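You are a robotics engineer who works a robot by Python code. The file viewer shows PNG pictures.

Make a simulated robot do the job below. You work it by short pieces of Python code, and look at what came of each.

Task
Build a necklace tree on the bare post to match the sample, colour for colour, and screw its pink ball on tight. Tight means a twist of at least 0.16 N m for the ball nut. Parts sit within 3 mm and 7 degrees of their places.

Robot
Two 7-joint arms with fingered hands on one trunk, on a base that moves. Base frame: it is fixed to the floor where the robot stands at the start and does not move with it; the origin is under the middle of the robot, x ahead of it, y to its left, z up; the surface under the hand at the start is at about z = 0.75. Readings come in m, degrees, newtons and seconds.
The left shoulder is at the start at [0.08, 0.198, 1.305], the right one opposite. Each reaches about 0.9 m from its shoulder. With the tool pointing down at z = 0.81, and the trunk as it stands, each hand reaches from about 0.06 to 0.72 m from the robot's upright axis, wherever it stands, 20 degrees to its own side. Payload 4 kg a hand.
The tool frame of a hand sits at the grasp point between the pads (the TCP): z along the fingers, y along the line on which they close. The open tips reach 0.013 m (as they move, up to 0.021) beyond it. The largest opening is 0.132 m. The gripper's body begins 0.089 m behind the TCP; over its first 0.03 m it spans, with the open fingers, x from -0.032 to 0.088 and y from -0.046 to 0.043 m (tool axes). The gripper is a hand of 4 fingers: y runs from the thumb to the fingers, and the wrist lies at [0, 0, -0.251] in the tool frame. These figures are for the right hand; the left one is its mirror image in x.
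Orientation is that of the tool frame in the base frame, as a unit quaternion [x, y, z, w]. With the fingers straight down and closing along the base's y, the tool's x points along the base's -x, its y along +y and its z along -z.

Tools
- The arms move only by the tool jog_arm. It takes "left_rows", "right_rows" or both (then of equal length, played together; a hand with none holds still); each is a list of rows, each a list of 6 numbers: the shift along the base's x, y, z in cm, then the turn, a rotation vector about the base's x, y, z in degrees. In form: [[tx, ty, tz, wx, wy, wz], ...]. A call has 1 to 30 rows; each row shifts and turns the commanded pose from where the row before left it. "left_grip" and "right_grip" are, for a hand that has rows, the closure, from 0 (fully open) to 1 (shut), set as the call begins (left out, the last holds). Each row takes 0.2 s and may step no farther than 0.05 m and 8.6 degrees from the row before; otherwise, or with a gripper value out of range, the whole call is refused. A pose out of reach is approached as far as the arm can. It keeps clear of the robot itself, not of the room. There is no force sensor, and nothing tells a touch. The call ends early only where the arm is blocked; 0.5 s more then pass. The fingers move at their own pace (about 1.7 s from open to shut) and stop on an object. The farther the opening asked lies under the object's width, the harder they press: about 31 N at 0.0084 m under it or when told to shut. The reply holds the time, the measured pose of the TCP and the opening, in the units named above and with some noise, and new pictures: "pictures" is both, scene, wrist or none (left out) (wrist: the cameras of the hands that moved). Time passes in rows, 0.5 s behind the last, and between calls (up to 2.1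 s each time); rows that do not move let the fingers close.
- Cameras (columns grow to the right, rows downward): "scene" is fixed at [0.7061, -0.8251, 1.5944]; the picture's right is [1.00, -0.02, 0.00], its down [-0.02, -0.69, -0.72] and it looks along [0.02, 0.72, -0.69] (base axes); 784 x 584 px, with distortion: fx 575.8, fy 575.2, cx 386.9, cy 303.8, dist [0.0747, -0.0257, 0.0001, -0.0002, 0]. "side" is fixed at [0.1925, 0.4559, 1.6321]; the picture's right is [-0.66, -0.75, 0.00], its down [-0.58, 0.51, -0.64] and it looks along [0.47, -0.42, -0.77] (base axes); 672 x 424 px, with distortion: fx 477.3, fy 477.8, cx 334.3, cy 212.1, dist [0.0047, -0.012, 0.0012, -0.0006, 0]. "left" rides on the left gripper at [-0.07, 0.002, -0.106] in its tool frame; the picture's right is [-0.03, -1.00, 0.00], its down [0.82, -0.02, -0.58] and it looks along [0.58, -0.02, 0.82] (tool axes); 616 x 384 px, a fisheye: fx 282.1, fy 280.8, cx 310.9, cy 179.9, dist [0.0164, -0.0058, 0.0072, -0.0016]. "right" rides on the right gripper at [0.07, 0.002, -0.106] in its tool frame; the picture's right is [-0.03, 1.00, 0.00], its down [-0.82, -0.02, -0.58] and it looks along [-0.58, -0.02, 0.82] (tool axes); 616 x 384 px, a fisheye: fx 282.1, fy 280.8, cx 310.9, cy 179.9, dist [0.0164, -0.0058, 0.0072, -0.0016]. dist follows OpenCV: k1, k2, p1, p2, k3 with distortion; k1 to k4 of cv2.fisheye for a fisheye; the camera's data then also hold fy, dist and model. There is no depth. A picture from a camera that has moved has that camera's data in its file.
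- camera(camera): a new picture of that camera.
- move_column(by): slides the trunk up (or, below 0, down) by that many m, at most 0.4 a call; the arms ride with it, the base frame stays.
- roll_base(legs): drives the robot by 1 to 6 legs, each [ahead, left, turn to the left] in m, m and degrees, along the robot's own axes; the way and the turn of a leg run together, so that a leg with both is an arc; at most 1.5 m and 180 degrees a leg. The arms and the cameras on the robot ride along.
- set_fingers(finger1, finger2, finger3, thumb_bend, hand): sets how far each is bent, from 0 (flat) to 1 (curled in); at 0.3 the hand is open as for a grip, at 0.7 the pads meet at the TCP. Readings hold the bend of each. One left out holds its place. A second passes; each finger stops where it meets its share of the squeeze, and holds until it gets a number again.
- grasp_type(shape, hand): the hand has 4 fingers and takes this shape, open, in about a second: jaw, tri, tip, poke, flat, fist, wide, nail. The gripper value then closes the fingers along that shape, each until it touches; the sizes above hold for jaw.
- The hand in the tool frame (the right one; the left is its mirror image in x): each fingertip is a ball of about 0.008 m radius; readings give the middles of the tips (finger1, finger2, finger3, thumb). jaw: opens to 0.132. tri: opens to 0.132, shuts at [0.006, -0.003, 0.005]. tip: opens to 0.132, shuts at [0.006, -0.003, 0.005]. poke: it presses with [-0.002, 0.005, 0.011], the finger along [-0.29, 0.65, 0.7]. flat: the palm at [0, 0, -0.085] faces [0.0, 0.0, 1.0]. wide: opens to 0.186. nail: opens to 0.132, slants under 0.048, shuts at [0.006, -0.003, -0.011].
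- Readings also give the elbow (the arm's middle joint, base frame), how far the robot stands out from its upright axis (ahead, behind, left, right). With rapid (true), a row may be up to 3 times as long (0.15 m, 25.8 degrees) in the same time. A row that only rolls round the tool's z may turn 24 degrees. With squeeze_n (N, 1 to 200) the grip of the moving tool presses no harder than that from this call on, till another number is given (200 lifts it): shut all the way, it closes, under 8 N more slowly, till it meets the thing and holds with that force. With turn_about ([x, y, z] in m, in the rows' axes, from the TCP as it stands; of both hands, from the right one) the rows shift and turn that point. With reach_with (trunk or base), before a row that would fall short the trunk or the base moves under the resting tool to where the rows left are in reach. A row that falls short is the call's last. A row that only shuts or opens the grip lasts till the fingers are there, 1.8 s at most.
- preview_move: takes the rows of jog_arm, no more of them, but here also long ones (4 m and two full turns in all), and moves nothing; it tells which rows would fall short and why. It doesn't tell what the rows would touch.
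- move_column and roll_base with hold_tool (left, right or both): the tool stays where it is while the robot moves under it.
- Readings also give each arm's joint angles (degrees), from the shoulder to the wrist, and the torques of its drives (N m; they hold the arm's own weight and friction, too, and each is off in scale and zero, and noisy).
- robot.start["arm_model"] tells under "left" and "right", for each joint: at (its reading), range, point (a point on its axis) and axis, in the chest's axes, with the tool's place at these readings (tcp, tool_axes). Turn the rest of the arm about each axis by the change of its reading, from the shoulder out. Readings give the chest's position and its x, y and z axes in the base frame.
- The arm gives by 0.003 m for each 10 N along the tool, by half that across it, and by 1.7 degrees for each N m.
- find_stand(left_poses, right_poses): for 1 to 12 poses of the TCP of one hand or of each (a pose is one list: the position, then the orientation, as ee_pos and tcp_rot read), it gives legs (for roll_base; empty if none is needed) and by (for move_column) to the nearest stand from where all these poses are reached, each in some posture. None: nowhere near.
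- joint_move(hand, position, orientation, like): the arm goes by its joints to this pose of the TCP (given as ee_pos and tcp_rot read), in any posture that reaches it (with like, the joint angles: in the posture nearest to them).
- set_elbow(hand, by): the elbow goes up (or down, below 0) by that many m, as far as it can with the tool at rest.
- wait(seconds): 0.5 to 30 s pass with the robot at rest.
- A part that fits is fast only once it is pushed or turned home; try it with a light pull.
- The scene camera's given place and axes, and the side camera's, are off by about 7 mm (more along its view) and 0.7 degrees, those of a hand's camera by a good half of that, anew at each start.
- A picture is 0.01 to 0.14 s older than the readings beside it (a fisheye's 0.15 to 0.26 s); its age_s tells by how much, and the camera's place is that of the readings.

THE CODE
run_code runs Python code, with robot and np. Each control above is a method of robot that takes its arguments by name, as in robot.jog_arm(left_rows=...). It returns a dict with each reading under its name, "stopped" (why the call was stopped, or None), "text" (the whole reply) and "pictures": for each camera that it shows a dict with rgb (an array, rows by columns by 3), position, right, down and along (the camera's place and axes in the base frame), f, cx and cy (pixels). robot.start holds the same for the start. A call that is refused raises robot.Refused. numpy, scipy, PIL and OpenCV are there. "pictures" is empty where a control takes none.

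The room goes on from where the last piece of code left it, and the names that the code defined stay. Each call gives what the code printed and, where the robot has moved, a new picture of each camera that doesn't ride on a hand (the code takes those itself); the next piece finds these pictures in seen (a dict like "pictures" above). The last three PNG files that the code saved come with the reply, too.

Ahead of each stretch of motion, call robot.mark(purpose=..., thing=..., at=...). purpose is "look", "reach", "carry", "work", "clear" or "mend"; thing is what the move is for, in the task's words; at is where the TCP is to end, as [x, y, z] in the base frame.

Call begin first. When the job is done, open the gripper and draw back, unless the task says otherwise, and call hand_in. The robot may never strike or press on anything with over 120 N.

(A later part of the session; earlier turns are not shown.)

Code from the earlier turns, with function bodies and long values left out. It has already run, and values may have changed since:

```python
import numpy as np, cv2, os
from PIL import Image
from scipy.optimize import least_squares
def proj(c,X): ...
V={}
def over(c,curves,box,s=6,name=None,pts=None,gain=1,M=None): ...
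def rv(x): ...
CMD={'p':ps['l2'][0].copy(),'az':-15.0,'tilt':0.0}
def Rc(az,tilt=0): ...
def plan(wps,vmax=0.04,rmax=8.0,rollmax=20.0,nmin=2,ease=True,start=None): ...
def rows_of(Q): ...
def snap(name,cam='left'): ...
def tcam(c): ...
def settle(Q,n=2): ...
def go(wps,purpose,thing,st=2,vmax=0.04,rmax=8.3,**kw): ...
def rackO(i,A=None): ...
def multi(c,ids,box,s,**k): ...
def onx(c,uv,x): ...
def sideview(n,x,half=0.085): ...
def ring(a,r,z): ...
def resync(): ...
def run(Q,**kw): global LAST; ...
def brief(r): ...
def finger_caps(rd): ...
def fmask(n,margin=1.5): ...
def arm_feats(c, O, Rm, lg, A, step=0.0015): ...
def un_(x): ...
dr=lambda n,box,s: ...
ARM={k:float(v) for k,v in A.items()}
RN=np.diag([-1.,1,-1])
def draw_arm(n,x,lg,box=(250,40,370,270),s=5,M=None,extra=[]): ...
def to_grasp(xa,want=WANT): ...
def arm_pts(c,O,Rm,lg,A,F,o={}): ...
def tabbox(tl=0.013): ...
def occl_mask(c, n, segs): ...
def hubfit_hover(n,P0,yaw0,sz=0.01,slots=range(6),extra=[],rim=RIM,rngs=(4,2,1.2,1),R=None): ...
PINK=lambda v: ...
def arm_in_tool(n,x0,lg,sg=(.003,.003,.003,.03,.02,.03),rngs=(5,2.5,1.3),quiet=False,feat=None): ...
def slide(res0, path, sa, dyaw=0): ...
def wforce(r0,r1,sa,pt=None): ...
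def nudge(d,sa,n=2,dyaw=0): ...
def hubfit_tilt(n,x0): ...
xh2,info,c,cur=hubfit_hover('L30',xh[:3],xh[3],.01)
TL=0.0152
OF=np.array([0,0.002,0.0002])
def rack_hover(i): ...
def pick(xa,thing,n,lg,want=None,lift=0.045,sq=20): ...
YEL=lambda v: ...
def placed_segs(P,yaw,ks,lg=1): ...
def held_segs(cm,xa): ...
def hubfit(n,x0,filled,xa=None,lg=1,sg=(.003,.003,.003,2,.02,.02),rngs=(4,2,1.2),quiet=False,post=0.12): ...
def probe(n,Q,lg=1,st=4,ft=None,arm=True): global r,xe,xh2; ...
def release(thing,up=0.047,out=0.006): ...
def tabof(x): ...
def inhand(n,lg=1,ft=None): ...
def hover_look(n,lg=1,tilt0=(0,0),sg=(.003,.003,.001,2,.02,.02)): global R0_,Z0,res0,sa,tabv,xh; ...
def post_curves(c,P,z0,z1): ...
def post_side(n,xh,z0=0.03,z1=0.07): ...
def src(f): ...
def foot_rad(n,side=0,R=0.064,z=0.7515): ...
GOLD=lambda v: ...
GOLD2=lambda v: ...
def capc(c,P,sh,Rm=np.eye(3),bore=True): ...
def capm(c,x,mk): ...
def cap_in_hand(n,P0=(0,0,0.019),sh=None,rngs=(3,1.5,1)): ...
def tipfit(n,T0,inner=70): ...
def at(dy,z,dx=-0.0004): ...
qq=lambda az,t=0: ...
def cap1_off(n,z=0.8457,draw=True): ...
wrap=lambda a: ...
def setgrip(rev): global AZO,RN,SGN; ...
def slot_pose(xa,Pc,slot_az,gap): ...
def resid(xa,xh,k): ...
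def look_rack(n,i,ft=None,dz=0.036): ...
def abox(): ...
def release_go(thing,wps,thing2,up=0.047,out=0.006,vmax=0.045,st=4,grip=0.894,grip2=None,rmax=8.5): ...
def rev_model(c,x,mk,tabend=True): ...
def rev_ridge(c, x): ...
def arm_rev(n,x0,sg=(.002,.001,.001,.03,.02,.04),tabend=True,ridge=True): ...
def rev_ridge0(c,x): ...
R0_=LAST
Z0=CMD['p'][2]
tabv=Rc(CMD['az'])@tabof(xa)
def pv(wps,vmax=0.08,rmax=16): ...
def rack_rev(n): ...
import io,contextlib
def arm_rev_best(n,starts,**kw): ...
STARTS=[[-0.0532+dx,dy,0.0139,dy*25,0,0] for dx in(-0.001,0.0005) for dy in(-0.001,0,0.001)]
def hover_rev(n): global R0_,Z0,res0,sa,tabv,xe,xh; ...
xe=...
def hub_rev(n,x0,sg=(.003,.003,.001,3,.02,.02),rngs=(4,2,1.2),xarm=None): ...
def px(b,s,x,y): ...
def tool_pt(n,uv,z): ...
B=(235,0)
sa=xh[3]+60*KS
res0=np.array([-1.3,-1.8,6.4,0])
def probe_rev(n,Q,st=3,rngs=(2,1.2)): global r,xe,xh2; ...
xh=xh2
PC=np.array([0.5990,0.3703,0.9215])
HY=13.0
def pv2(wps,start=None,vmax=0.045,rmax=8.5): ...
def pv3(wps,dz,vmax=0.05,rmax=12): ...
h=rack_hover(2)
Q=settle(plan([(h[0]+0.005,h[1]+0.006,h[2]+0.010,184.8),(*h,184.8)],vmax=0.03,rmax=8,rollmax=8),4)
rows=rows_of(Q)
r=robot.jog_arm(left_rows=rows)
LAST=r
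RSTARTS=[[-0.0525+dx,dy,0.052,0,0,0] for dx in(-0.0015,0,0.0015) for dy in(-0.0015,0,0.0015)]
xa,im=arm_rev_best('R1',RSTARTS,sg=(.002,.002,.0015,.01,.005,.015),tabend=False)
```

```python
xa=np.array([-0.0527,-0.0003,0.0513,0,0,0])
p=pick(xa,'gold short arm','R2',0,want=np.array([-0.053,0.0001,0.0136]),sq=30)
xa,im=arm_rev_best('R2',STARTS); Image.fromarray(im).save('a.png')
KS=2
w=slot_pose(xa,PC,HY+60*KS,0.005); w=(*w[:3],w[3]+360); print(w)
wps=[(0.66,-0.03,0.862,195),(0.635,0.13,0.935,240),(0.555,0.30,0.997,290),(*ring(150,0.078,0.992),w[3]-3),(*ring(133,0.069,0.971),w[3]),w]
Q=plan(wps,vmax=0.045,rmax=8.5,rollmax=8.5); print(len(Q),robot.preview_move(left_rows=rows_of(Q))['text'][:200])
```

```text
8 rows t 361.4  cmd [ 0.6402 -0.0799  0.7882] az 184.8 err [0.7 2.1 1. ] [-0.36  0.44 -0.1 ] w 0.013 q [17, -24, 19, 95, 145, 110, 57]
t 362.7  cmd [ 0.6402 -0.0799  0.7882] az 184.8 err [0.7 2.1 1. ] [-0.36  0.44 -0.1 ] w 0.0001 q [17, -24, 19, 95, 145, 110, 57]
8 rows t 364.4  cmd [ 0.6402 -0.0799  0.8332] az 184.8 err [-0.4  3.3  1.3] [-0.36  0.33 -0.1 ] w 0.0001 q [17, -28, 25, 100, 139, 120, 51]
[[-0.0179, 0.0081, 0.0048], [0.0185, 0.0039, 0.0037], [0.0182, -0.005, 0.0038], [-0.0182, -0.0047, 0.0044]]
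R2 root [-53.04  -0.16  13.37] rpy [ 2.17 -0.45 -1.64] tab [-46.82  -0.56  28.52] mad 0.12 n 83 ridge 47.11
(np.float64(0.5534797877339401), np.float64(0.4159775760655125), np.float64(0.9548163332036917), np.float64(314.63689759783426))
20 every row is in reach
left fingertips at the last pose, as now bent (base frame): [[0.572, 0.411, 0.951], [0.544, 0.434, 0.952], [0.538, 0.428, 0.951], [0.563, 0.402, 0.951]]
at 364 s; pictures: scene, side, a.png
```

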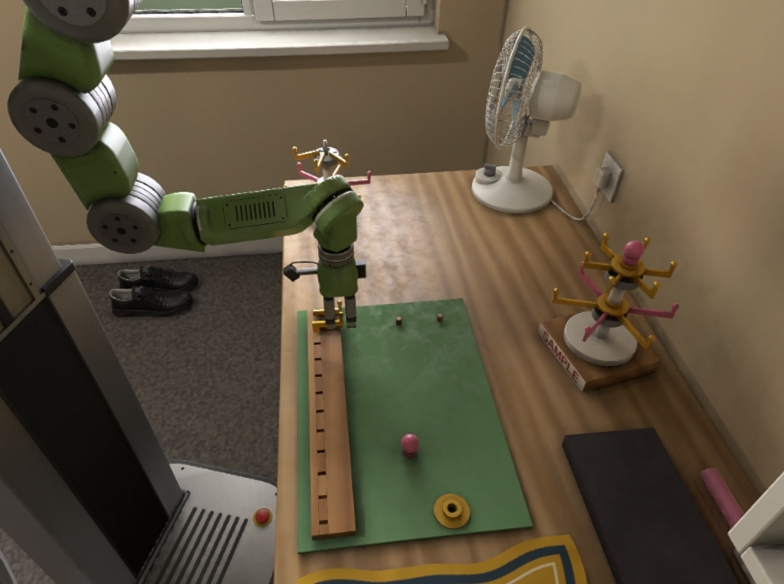

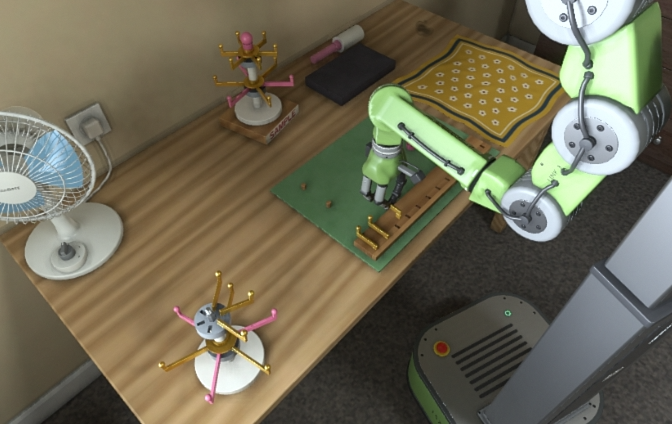

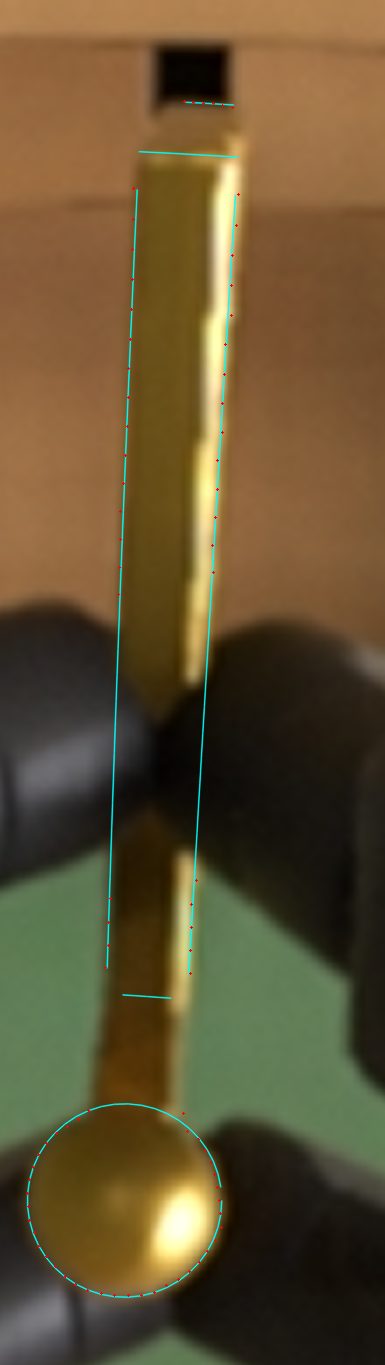

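```python
r=go(wps,'carry','gold short arm',st=4,vmax=0.045,rmax=8.5)
def hover_rev(n):
    global R0_,Z0,tabv,xe,xh,res0,sa
    R0_=LAST; Z0=CMD['p'][2]; tabv=Rc(CMD['az'])@tabof(xa); snap(n)
    xe,im=arm_rev_best(n,[xa+[dx,dy,0,0,0,dy*25] for dx in(0,-0.0006) for dy in(-0.0006,0,0.0007,0.0014)],sg=(.002,.001,.0005,.015,.02,.04)); Image.fromarray(im).save('b.png'); best=None
    for dx in(-0.001,0,0.001):
      for dy in(-0.001,0,0.001):
        with contextlib.redirect_stdout(io.StringIO()) as f: x,im=hub_rev(n,np.r_[PC+[dx,dy,-0.0005],HY,0,0],rngs=(1.5,1.2),xarm=xe)
        s=f.getvalue(); mad=float(s.split('mad')[1].split()[0]); nn=int(s.split(' n ')[1].split()[0]); sc=nn/(0.15+mad)/(1+((x[2]-0.921)/0.002)**2)
        if best is None or sc>best[0]: best=(sc,x,im,s)
    print(best[3].strip()); xh=best[1]; Image.fromarray(best[2]).save('a.png'); res0=resid(xe,xh,KS); sa=xh[3]+60*KS; print('res',resid(xa,xh,KS),res0)
hover_rev('R3')
```

```text
23 rows t 369.1  cmd [0.5535 0.416  0.9548] az 314.6 err [1.8 3.8 1.3] [-0.09 -0.21 -0.07] w 0.0001 q [87, 26, 24, 54, 134, 130, 106]
R3 root [-52.32  -0.57  13.83] rpy [ 2.42  1.84 -1.9 ] tab [-46.71  -1.02  29.21] mad 0.19 n 71 ridge 50.04
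hub [597.88 369.49 921.71] yaw 14.61 tilt [ 0.04 -0.23] mad 0.17 n 93 sd [0.07 0.05 0.1  0.2  0.44 0.6 ]
res [-0.22 -1.91  4.83 -1.61] [-0.11 -1.45  4.13 -1.88]
at 369 s; pictures: scene, side, b.png, a.png
```

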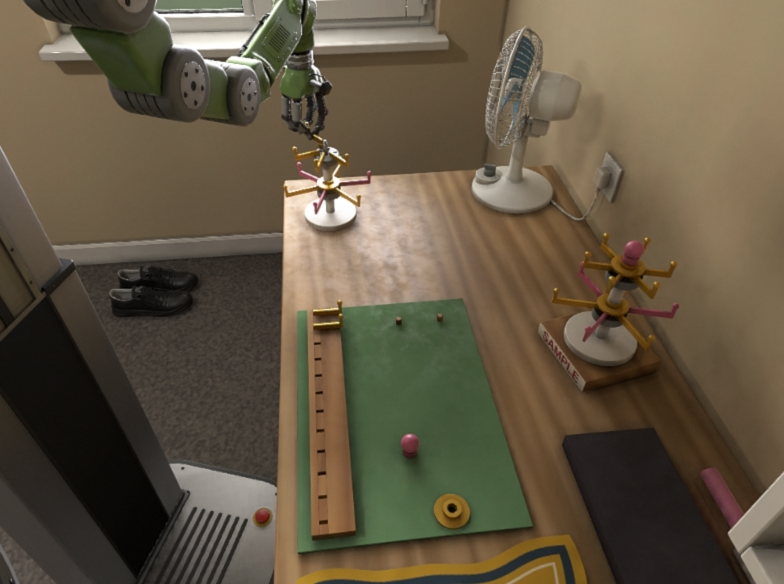

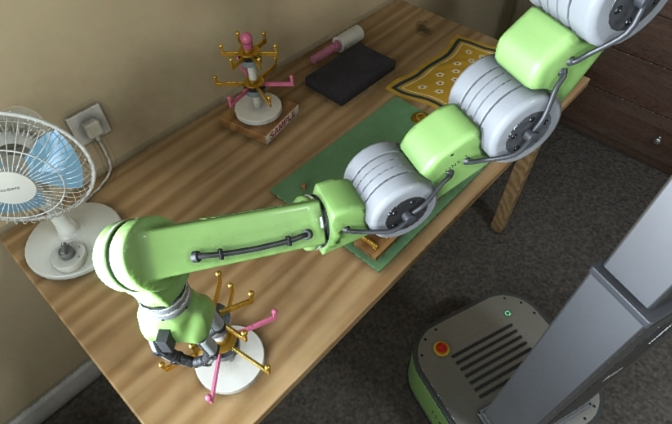

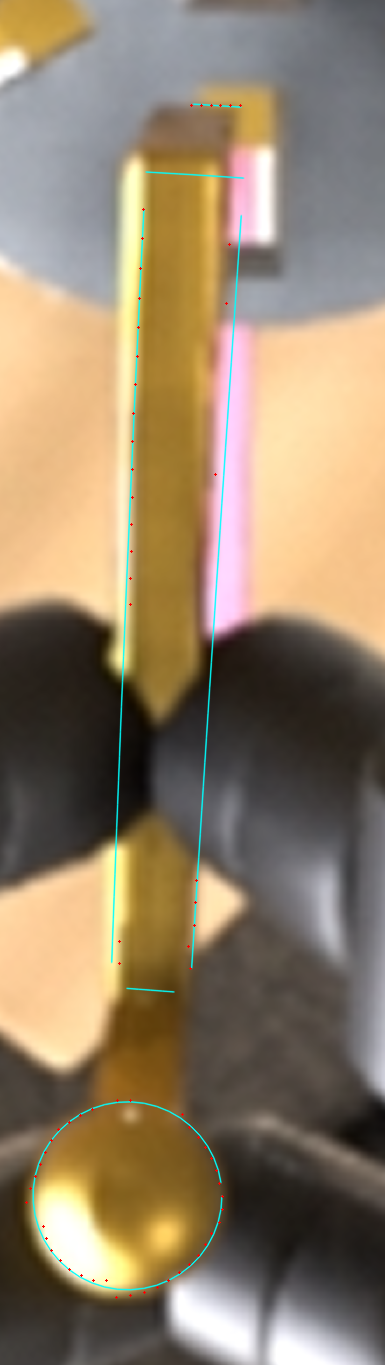

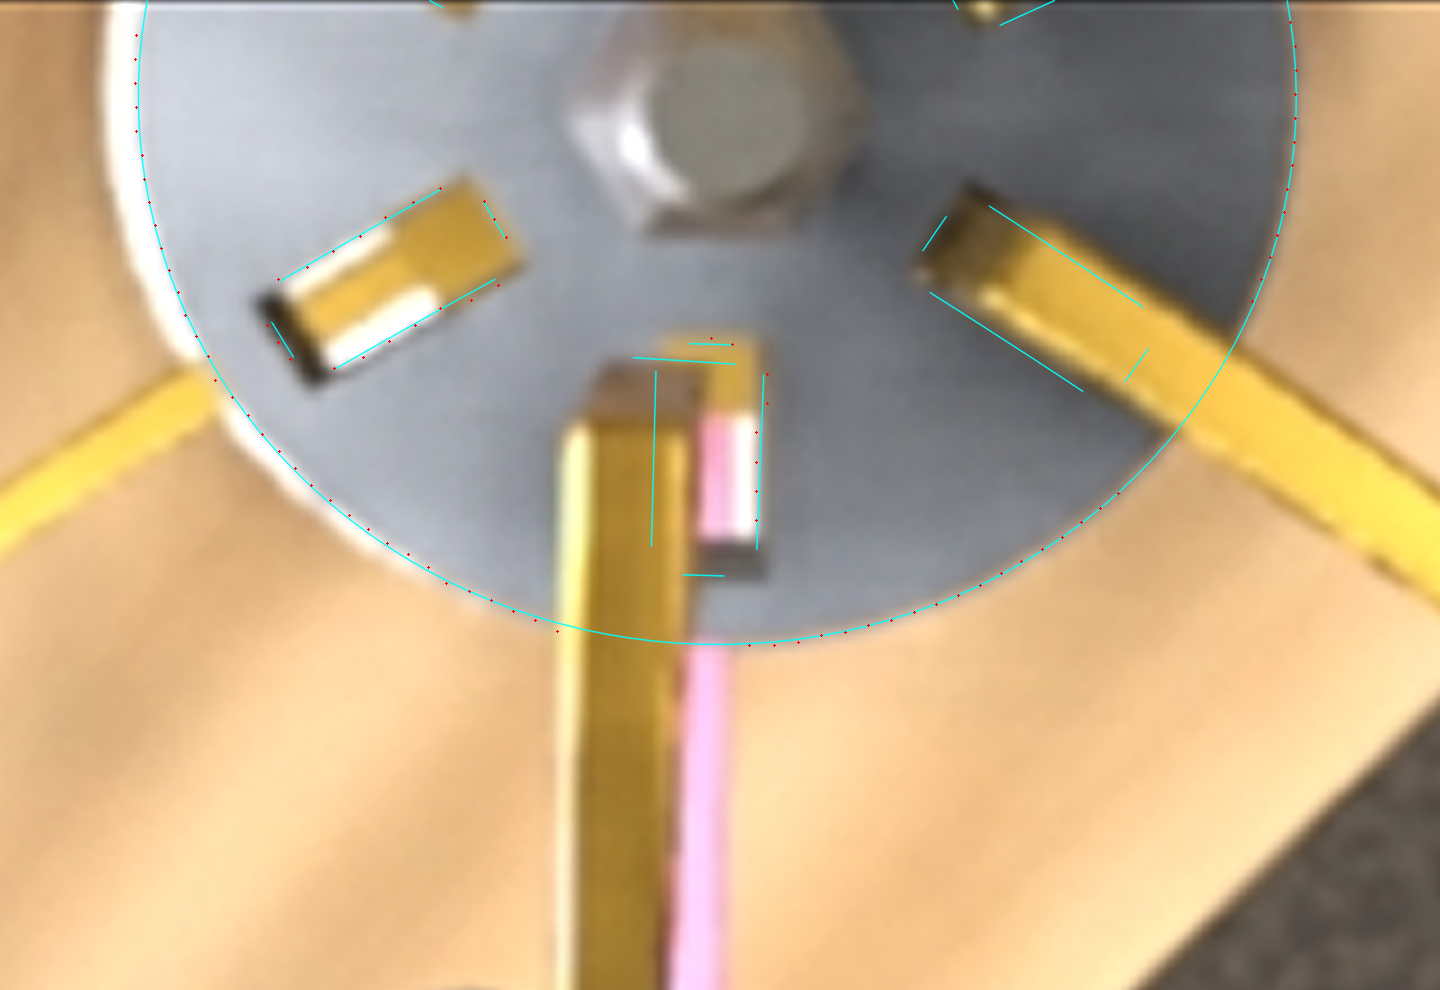

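```python
def direct(n,tab_uv,root_uv,ball_uv,x0):
    # arm pose from three picture points: the tab's end, the root's top edge, the ball
    c=tcam(V[n]); P=np.array([[0,0,-TL+0.0015],[0,0,ARM['h']],[ARM['L']-ARM['bx'],0,ARM['bz']]]); U_=np.array([tab_uv,root_uv,ball_uv])
    f=lambda x:np.r_[((proj(c,P@(RN@rv(x[3:])).T+x[:3])-U_)/np.array([[.4],[.4],[.4]])).ravel(),(x-x0)/np.array([.003,.003,.0004,.03,.02,.05])]
    s=least_squares(f,x0,x_scale=[1e-3]*3+[.02]*3); x=s.x
    print('root',(x[:3]*1e3).round(2),'rpy',np.degrees(x[3:]).round(2),'tab',(tabof(x)*1e3).round(2),'err px',(s.fun[:6]*.4).round(2)); return x
xd=direct('R3',px(B,9,650,364),px(B,9,627,428),px((280,25),7,128,1200),xa); print(resid(xd,xh,KS))
```

```text
root [-52.76   0.78  13.67] rpy [ 1.34 -0.49 -0.85] tab [-46.53   0.51  28.82] err px [ 0.05 -0.22 -0.02  0.01 -0.02  0.22]
[ 0.07 -2.98  4.53 -0.82]
at 369 s; pictures: none, as the robot has not moved
```

```python
xa=xd; res0=np.array([0.0,-2.7,5.0,0])
robot.mark(purpose='carry',thing='gold short arm',at=(CMD['p']+[0,0,-0.02]).round(4).tolist())
probe_rev('R4',slide(res0,[(0,-1.2,4.4),(0,0,3.2),(0,0,1.2),(0,0,-1.0),(0,0,-3.3)],sa,dyaw=0.5))
```

```text
t 370.8  cmd [0.5513 0.4138 0.9465] az 315.1 err [1.4 3.5 1. ] [-0.04 -0.11 -0.17] w 0.0001 q [87, 26, 23, 54, 134, 128, 107]
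force [-0.1  0.6  0.4]
R4 root [-52.04   0.26  14.18] rpy [ 2.4   1.1  -1.29] tab [-46.23  -0.25  29.49] mad 0.25 n 79 ridge 50.3
hub [597.58 369.59 922.5 ] yaw 14.58 tilt [ 1.44 -0.04] mad 0.12 n 86 sd [0.08 0.07 0.09 0.28 0.56 0.69]
res [ 0.09  0.35 -5.6  -0.73]
at 371 s; pictures: scene, side, a.png
```

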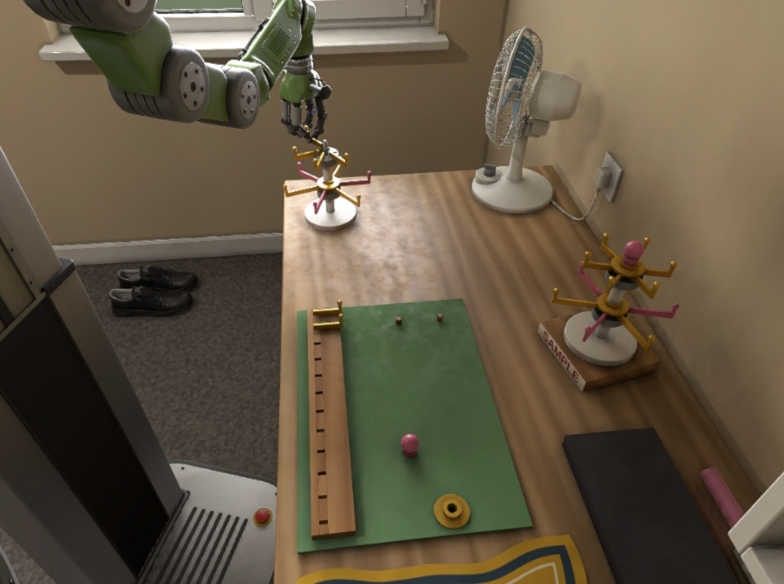

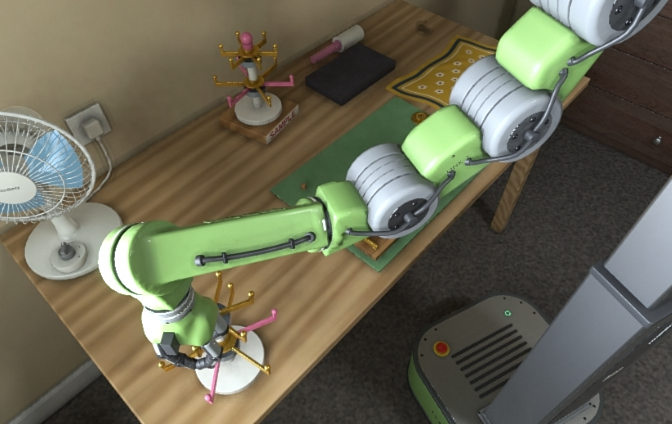

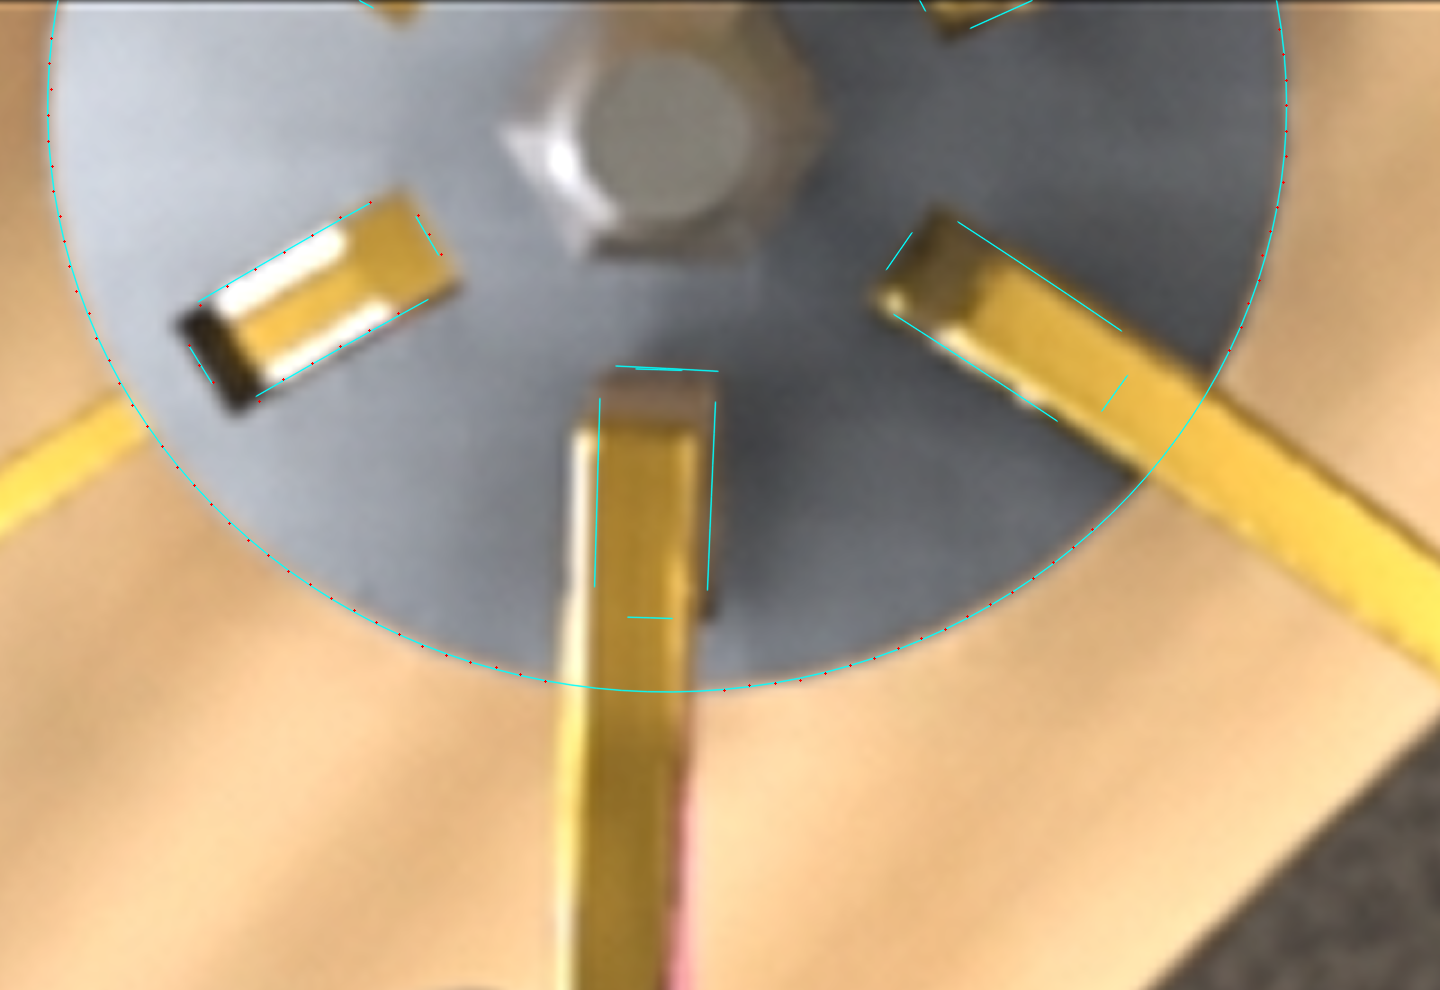

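```python
xh=xh2
probe_rev('R5',slide(np.zeros(3),[(0,0.2,-1.5),(0,0.3,-4.5),(0,0.3,-7.5),(0,0.3,-9.7)],sa),st=2)
```

```text
t 372.2  cmd [0.5511 0.4136 0.9368] az 315.1 err [1.1 3.3 1.5] [-0.09 -0.21 -0.06] w 0.0001 q [87, 26, 21, 54, 136, 126, 109]
force [0.5 0.8 1.5]
R5 root [-50.14   0.59  14.97] rpy [ 2.31  4.33 -0.59] tab [-45.21   0.02  30.57] mad 0.29 n 79 ridge 56.66
hub [597.9  369.47 922.08] yaw 14.85 tilt [ 1.66 -0.21] mad 0.10 n 86 sd [0.09 0.05 0.08 0.28 0.39 0.68]
res [  1.43   0.43 -15.98  -0.3 ]
at 372 s; pictures: scene, side, a.png
```

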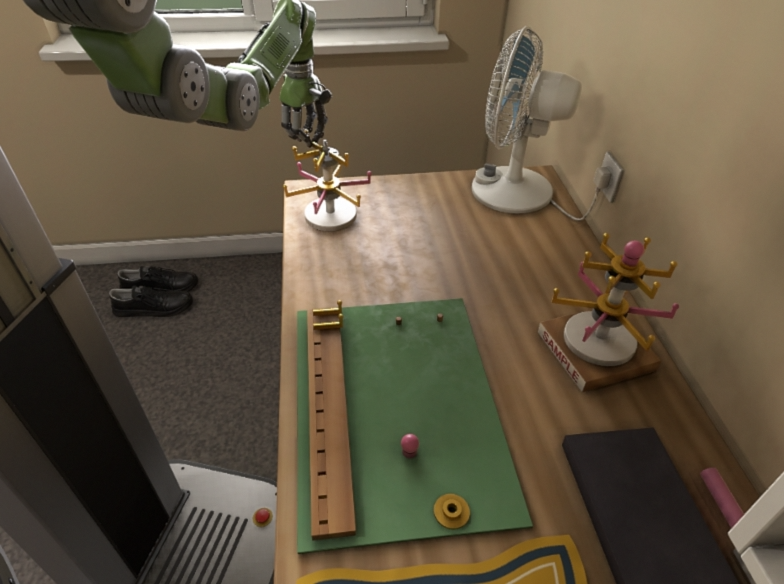

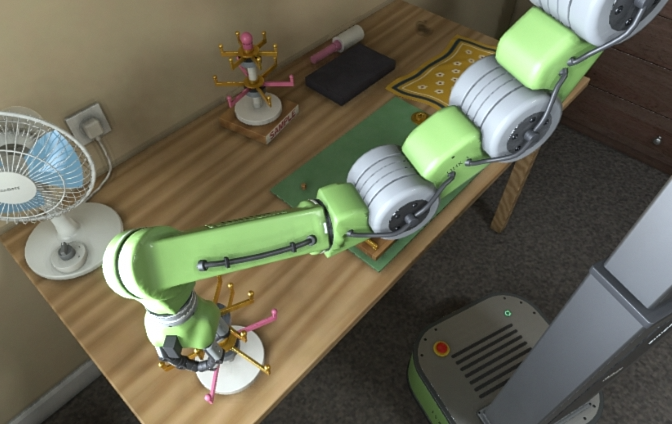

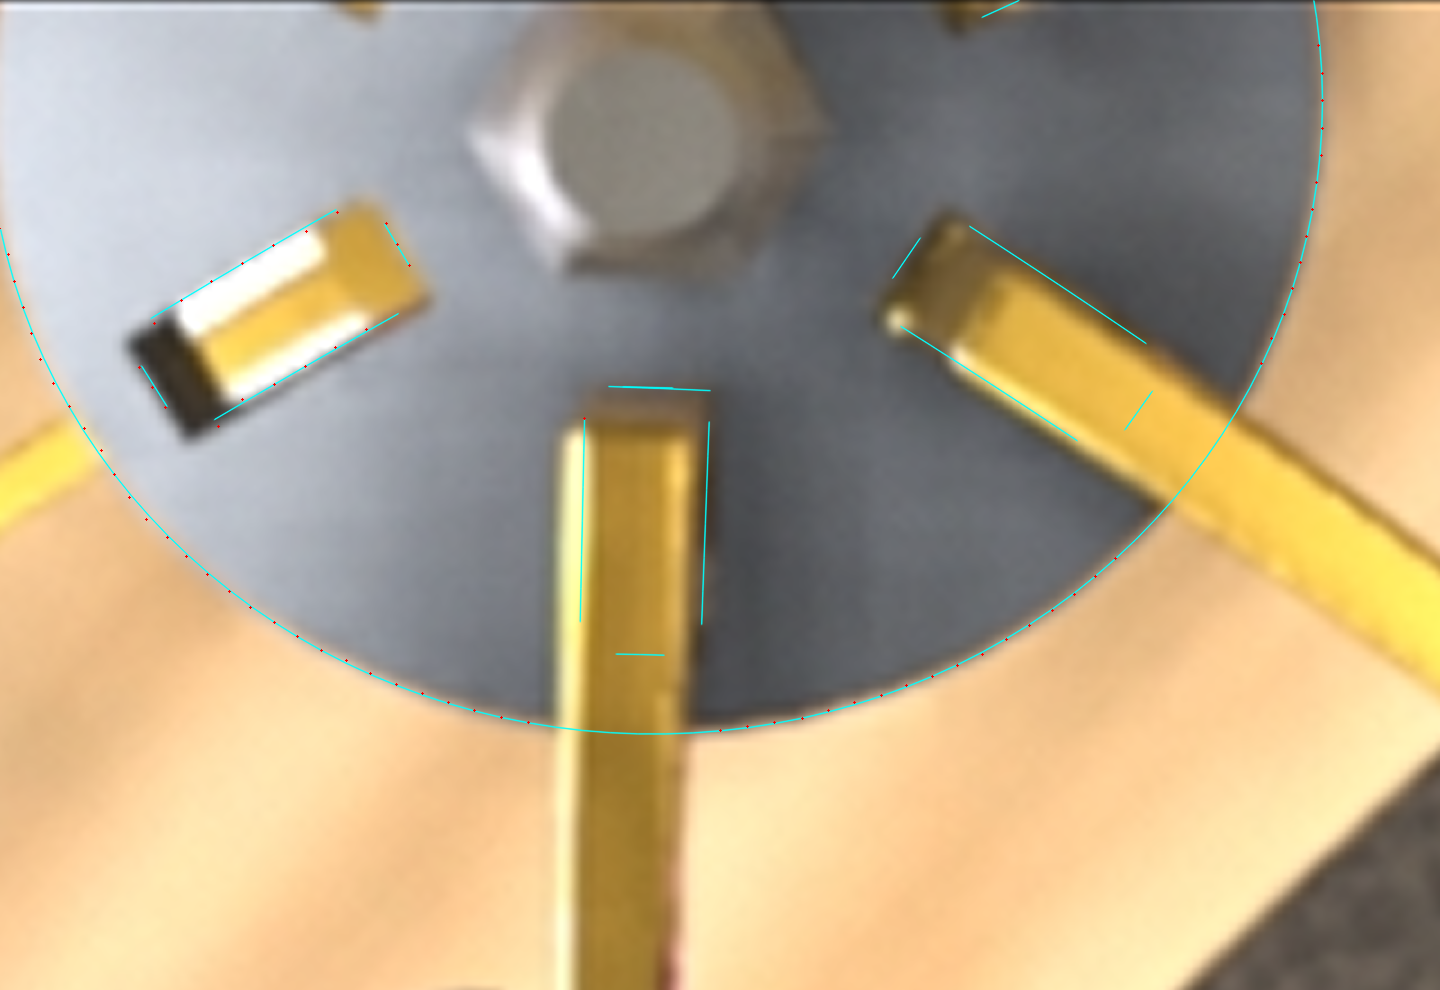

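```python
PC=np.array([0.5979,0.3695,0.9218]); HY=14.7
h=rack_hover(1)
r=release_go('gold short arm',[(0.555,0.31,0.992,295),(0.64,0.14,0.925,240),(0.665,h[1]+0.055,0.858,197),(h[0]+0.004,h[1]+0.004,h[2]+0.010,184.8),(*h,184.8)],'gold short arm',out=0.002,up=0.05)
FILLED=[2,3,4,5]
over(V['rel'],[],(200,0,420,220),4,name='b.png')
snap('S1'); xa,im=arm_rev_best('S1',RSTARTS,sg=(.002,.002,.0015,.01,.005,.015),tabend=False); Image.fromarray(im).save('a.png')
```

```text
t 375.0  cmd [0.5496 0.415  0.9868] az 315.1 err [-0.2  4.1  2. ] [-0.04 -0.11 -0.17] w 0.0149 q [87, 25, 29, 54, 128, 138, 101]
22 rows t 379.7  cmd [ 0.6364 -0.041   0.8259] az 184.8 err [-0.9  0.8 -0.2] [-0.36  0.44 -0.1 ] w 0.0149 q [26, -35, 39, 89, 143, 114, 46]
S1 root [-51.7   -0.96  51.26] rpy [ 0.1  -0.03  0.1 ] tab [-45.59  -1.    66.45] mad 0.18 n 103 ridge 39.14
at 380 s; pictures: scene, side, b.png, a.png
```

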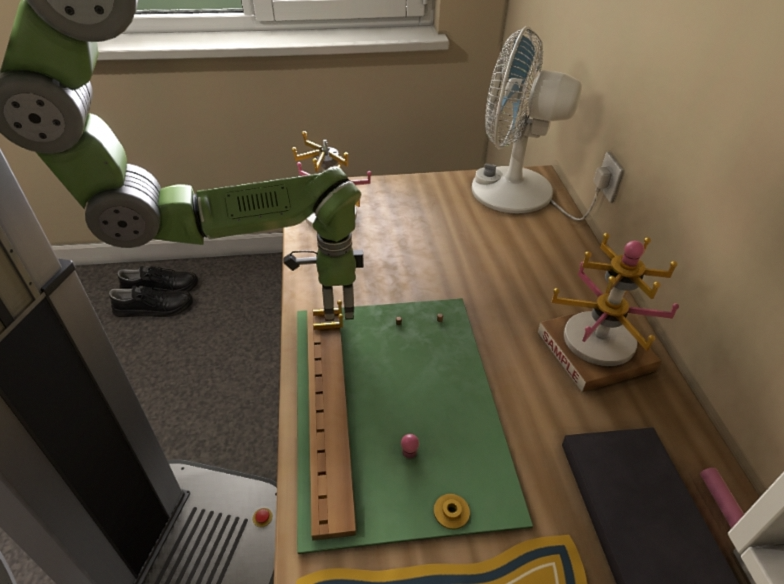

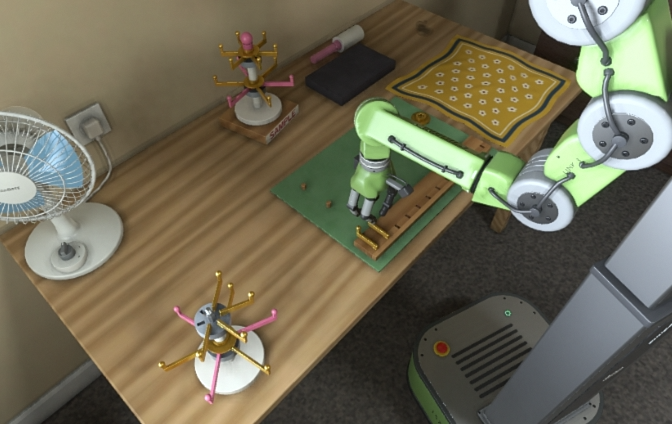

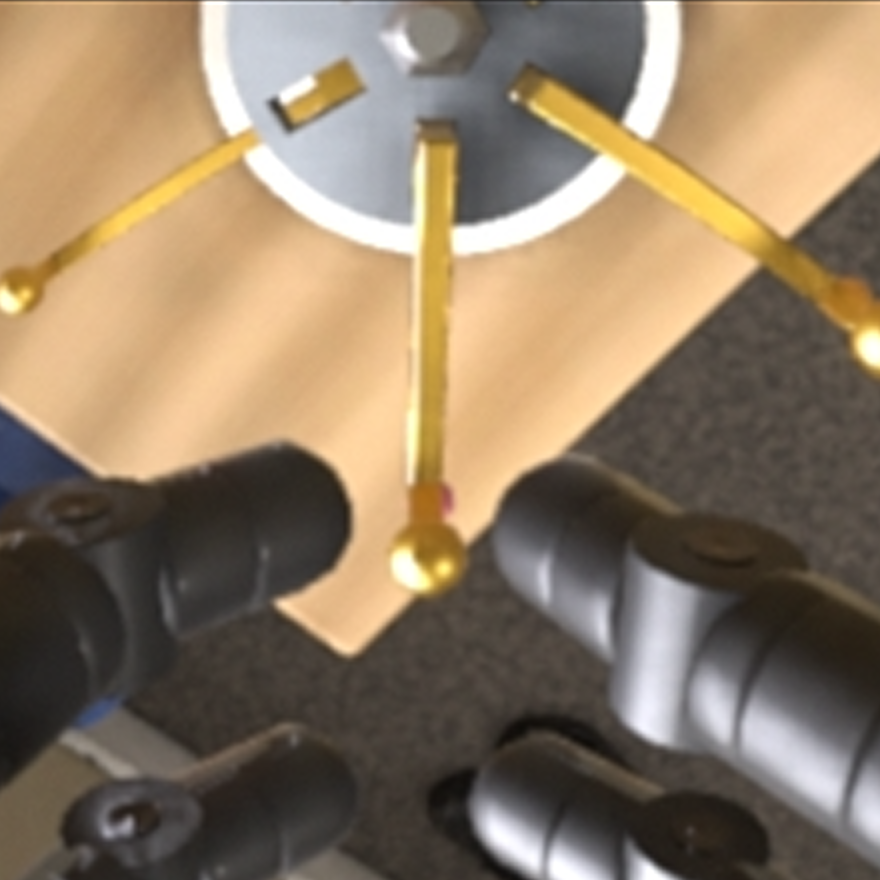

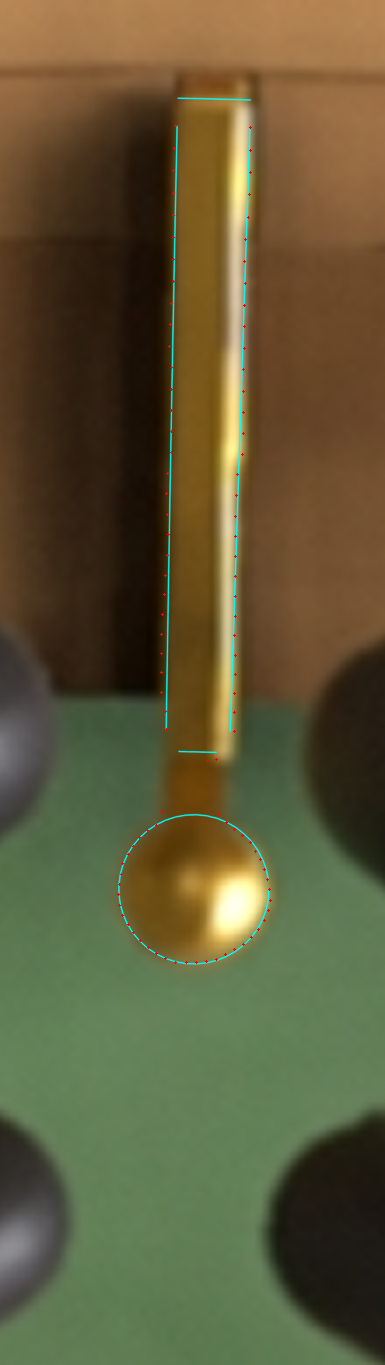

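```python
xa=np.array([-0.0523,-0.0005,0.0511,0,0,0])
p=pick(xa,'gold short arm','S2',0,want=np.array([-0.053,0.0001,0.0136]),sq=30)
xa,im=arm_rev_best('S2',STARTS); Image.fromarray(im).save('a.png')
KS=1
w=slot_pose(xa,PC,HY+60*KS,0.005); w=(*w[:3],w[3]+360); print(w)
wps=[(0.665,0.01,0.858,190),(0.675,0.16,0.93,215),(0.668,0.32,0.995,243),(*ring(62,0.078,0.99),w[3]-2),(*ring(74.7,0.069,0.971),w[3]),w]
Q=plan(wps,vmax=0.045,rmax=8.5,rollmax=8.5); print(len(Q),robot.preview_move(left_rows=rows_of(Q))['text'][:200])
```

```text
8 rows t 381.3  cmd [ 0.6371 -0.0403  0.7884] az 184.8 err [0.5 1.9 0.2] [-0.24  0.22 -0.1 ] w 0.0149 q [26, -32, 34, 85, 147, 105, 50]
t 382.7  cmd [ 0.6371 -0.0403  0.7884] az 184.8 err [0.6 2.  0.2] [-0.35  0.1   0.01] w 0.0018 q [26, -32, 34, 85, 147, 105, 50]
8 rows t 384.4  cmd [ 0.6371 -0.0403  0.8334] az 184.8 err [1.6 1.8 1.2] [-0.24  0.22 -0.1 ] w 0.0018 q [26, -36, 40, 90, 142, 115, 46]
[[-0.0175, 0.0067, 0.005], [0.0188, 0.0045, 0.0037], [0.0179, -0.0047, 0.005], [-0.018, -0.0072, 0.0041]]
S2 root [-53.72  -0.67  13.37] rpy [ 2.   -1.39  0.41] tab [-47.26  -1.24  28.41] mad 0.11 n 84 ridge 44.9
(np.float64(0.6169304280352226), np.float64(0.4310791396394744), np.float64(0.9550093052022006), np.float64(254.2876150355279))
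16 every row is in reach
left fingertips at the last pose, as now bent (base frame): [[0.619, 0.415, 0.951], [0.626, 0.45, 0.952], [0.617, 0.453, 0.952], [0.606, 0.419, 0.952]]
at 384 s; pictures: scene, side, a.png
```

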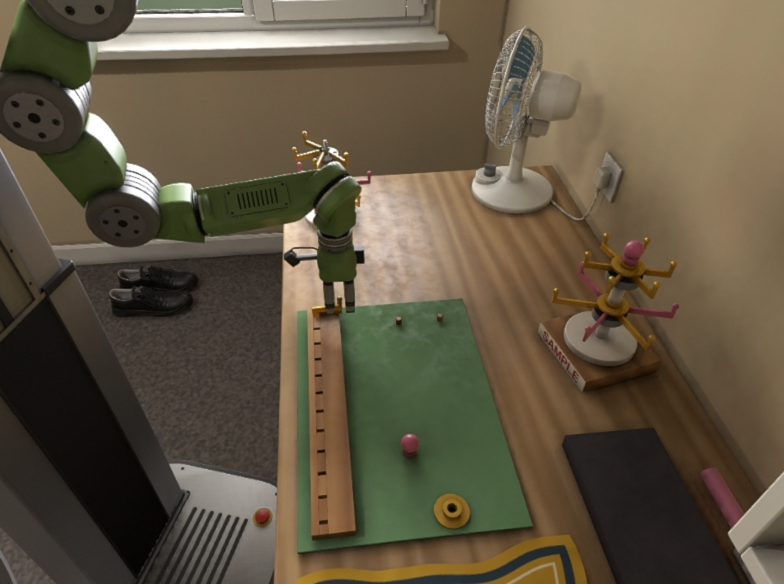

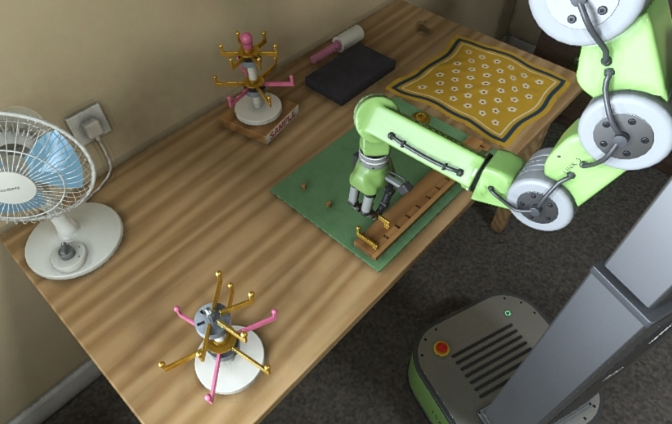

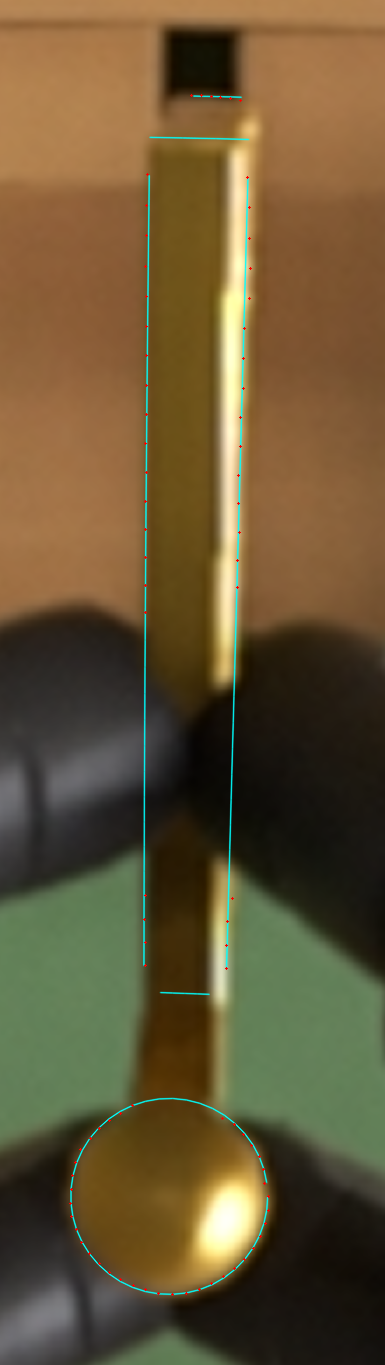

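```python
r=go(wps,'carry','gold short arm',st=4,vmax=0.04,rmax=8.5)
hover_rev('S3')
```

```text
21 rows t 388.7  cmd [0.6169 0.4311 0.955 ] az 254.3 err [-0.   3.9 -0. ] [-0.27 -0.21 -0.07] w 0.0018 q [81, 37, 20, 40, 140, 120, 58]
S3 root [-53.42   0.16  13.3 ] rpy [3.48 1.64 1.98] tab [-47.78  -0.97  28.63] mad 0.16 n 81 ridge 47.39
hub [597.31 370.1  921.76] yaw 14.40 tilt [-1.04  1.84] mad 0.17 n 91 sd [0.06 0.08 0.11 0.22 0.57 0.55]
res [-0.41 -0.64  5.54  0.3 ] [-0.93 -0.91  5.32  1.86]
at 389 s; pictures: scene, side, b.png, a.png
```

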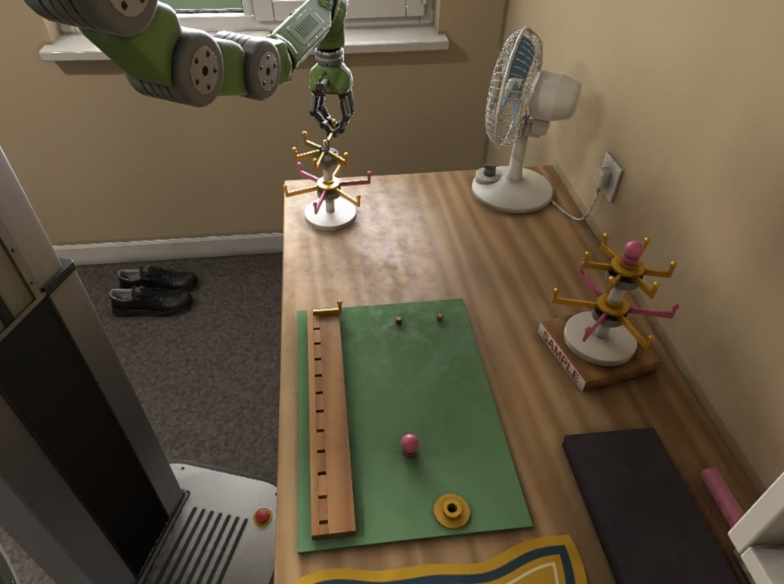

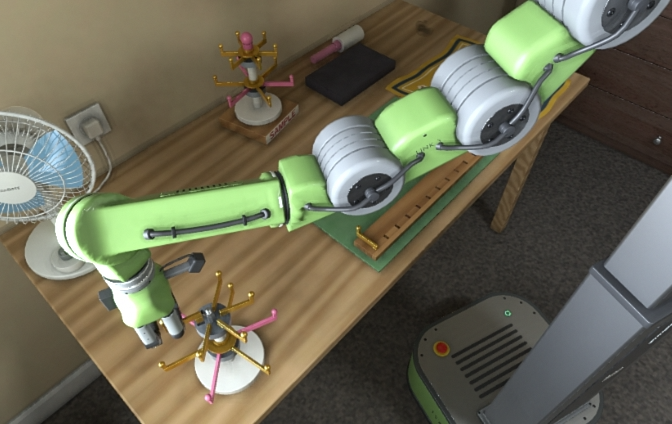

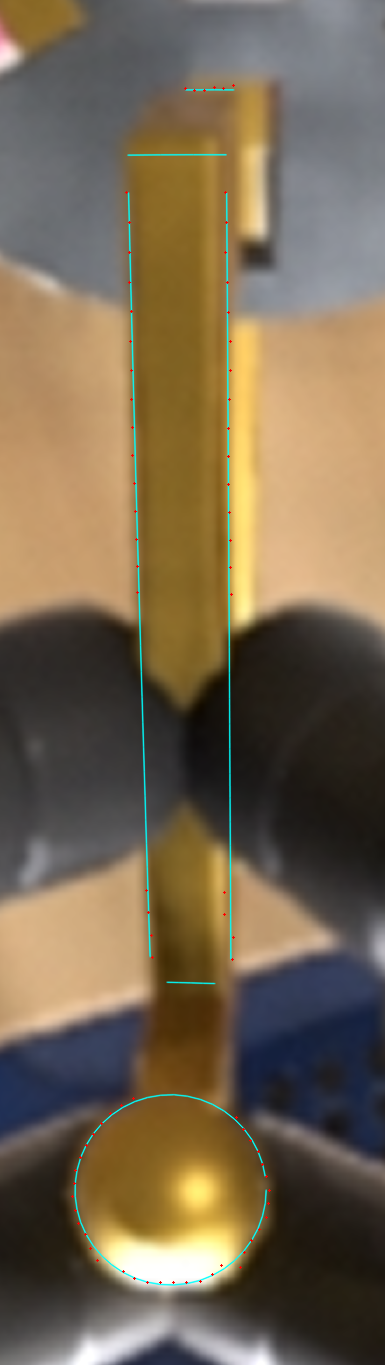

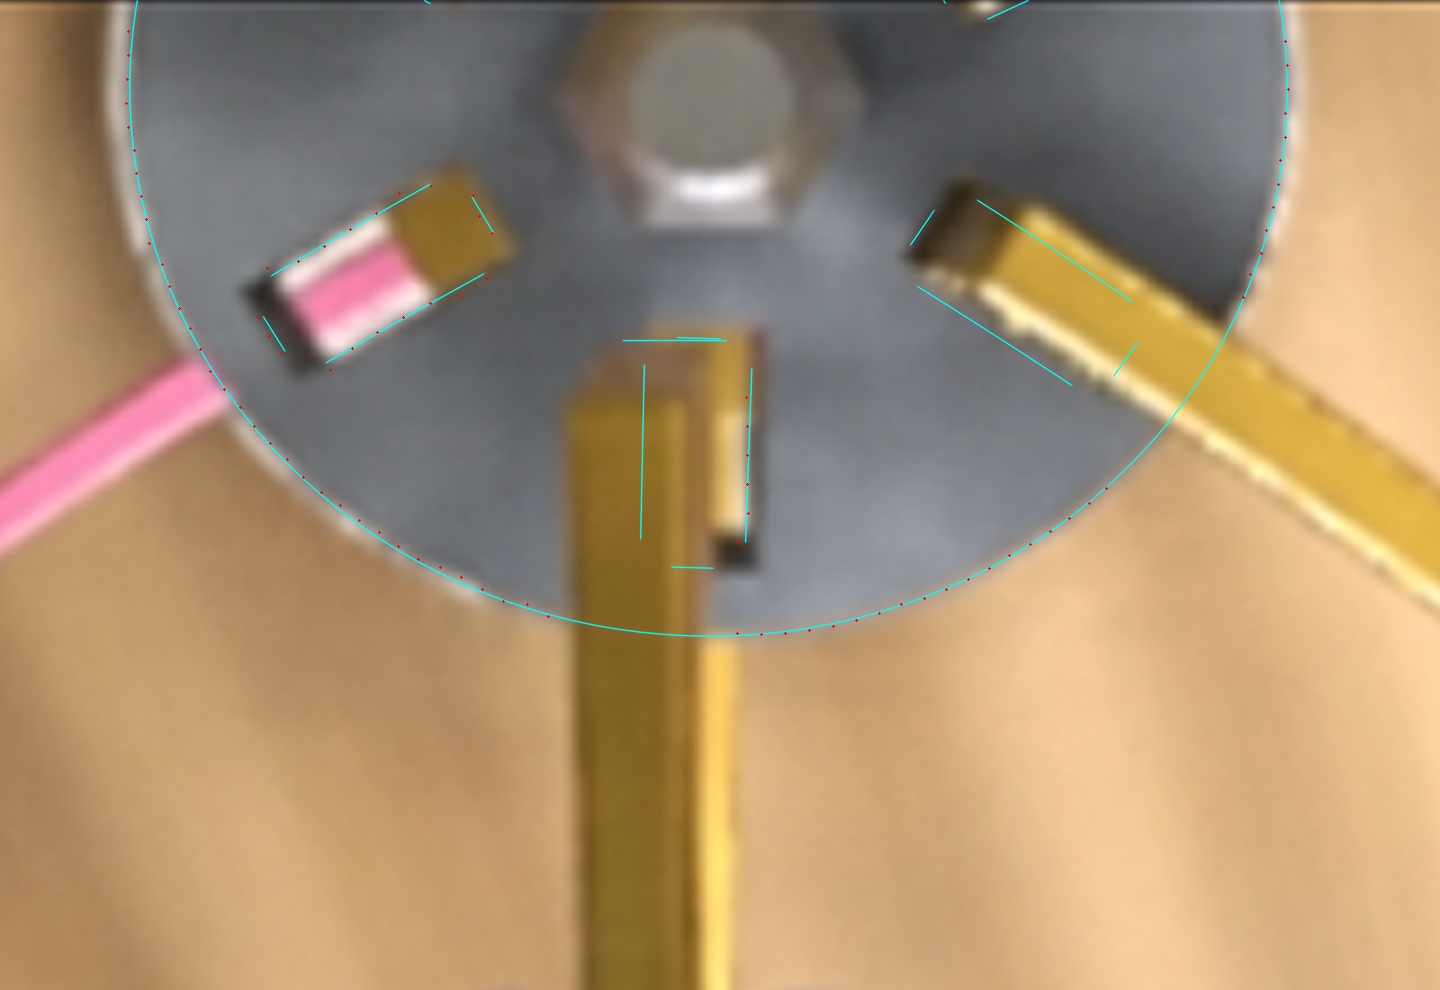

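```python
pts=np.array([px(B,9,659,346),px(B,9,629,401),px(B,9,765,331),px(B,9,756,569)])
xd=direct('S3',pts[0],pts[1],px((280,25),7,171,1190),xa); print(resid(xd,xh,KS))
zh=CMD['p'][2]+OF[2]-xh[2]; c1=tool_pt('S3',pts[2],zh); c2=tool_pt('S3',pts[3],zh); print(c1*1e3,c2*1e3)
t=tabof(xd); print('radial',(t[0]-(c1[0]+c2[0])/2)*1e3,'side',-(t[1]-((c1[1]+c2[1])/2+0.00272))*1e3)
over(tcam(V['S3']),[],(285,25,330,70),22,name='a.png',pts=pts,gain=1.3);
```

```text
root [-53.78   0.56  13.62] rpy [ 2.05 -1.1   1.85] tab [-47.41  -0.18  28.69] err px [-0.01 -0.14  0.03 -0.03 -0.01  0.19]
[-0.56 -1.7   5.26  1.74]
[-53.7377  -5.2129  33.4489] [-40.9449  -5.228   33.4489]
radial -0.06509204195585816 side -2.3213946037881383
at 389 s; pictures: a.png
```

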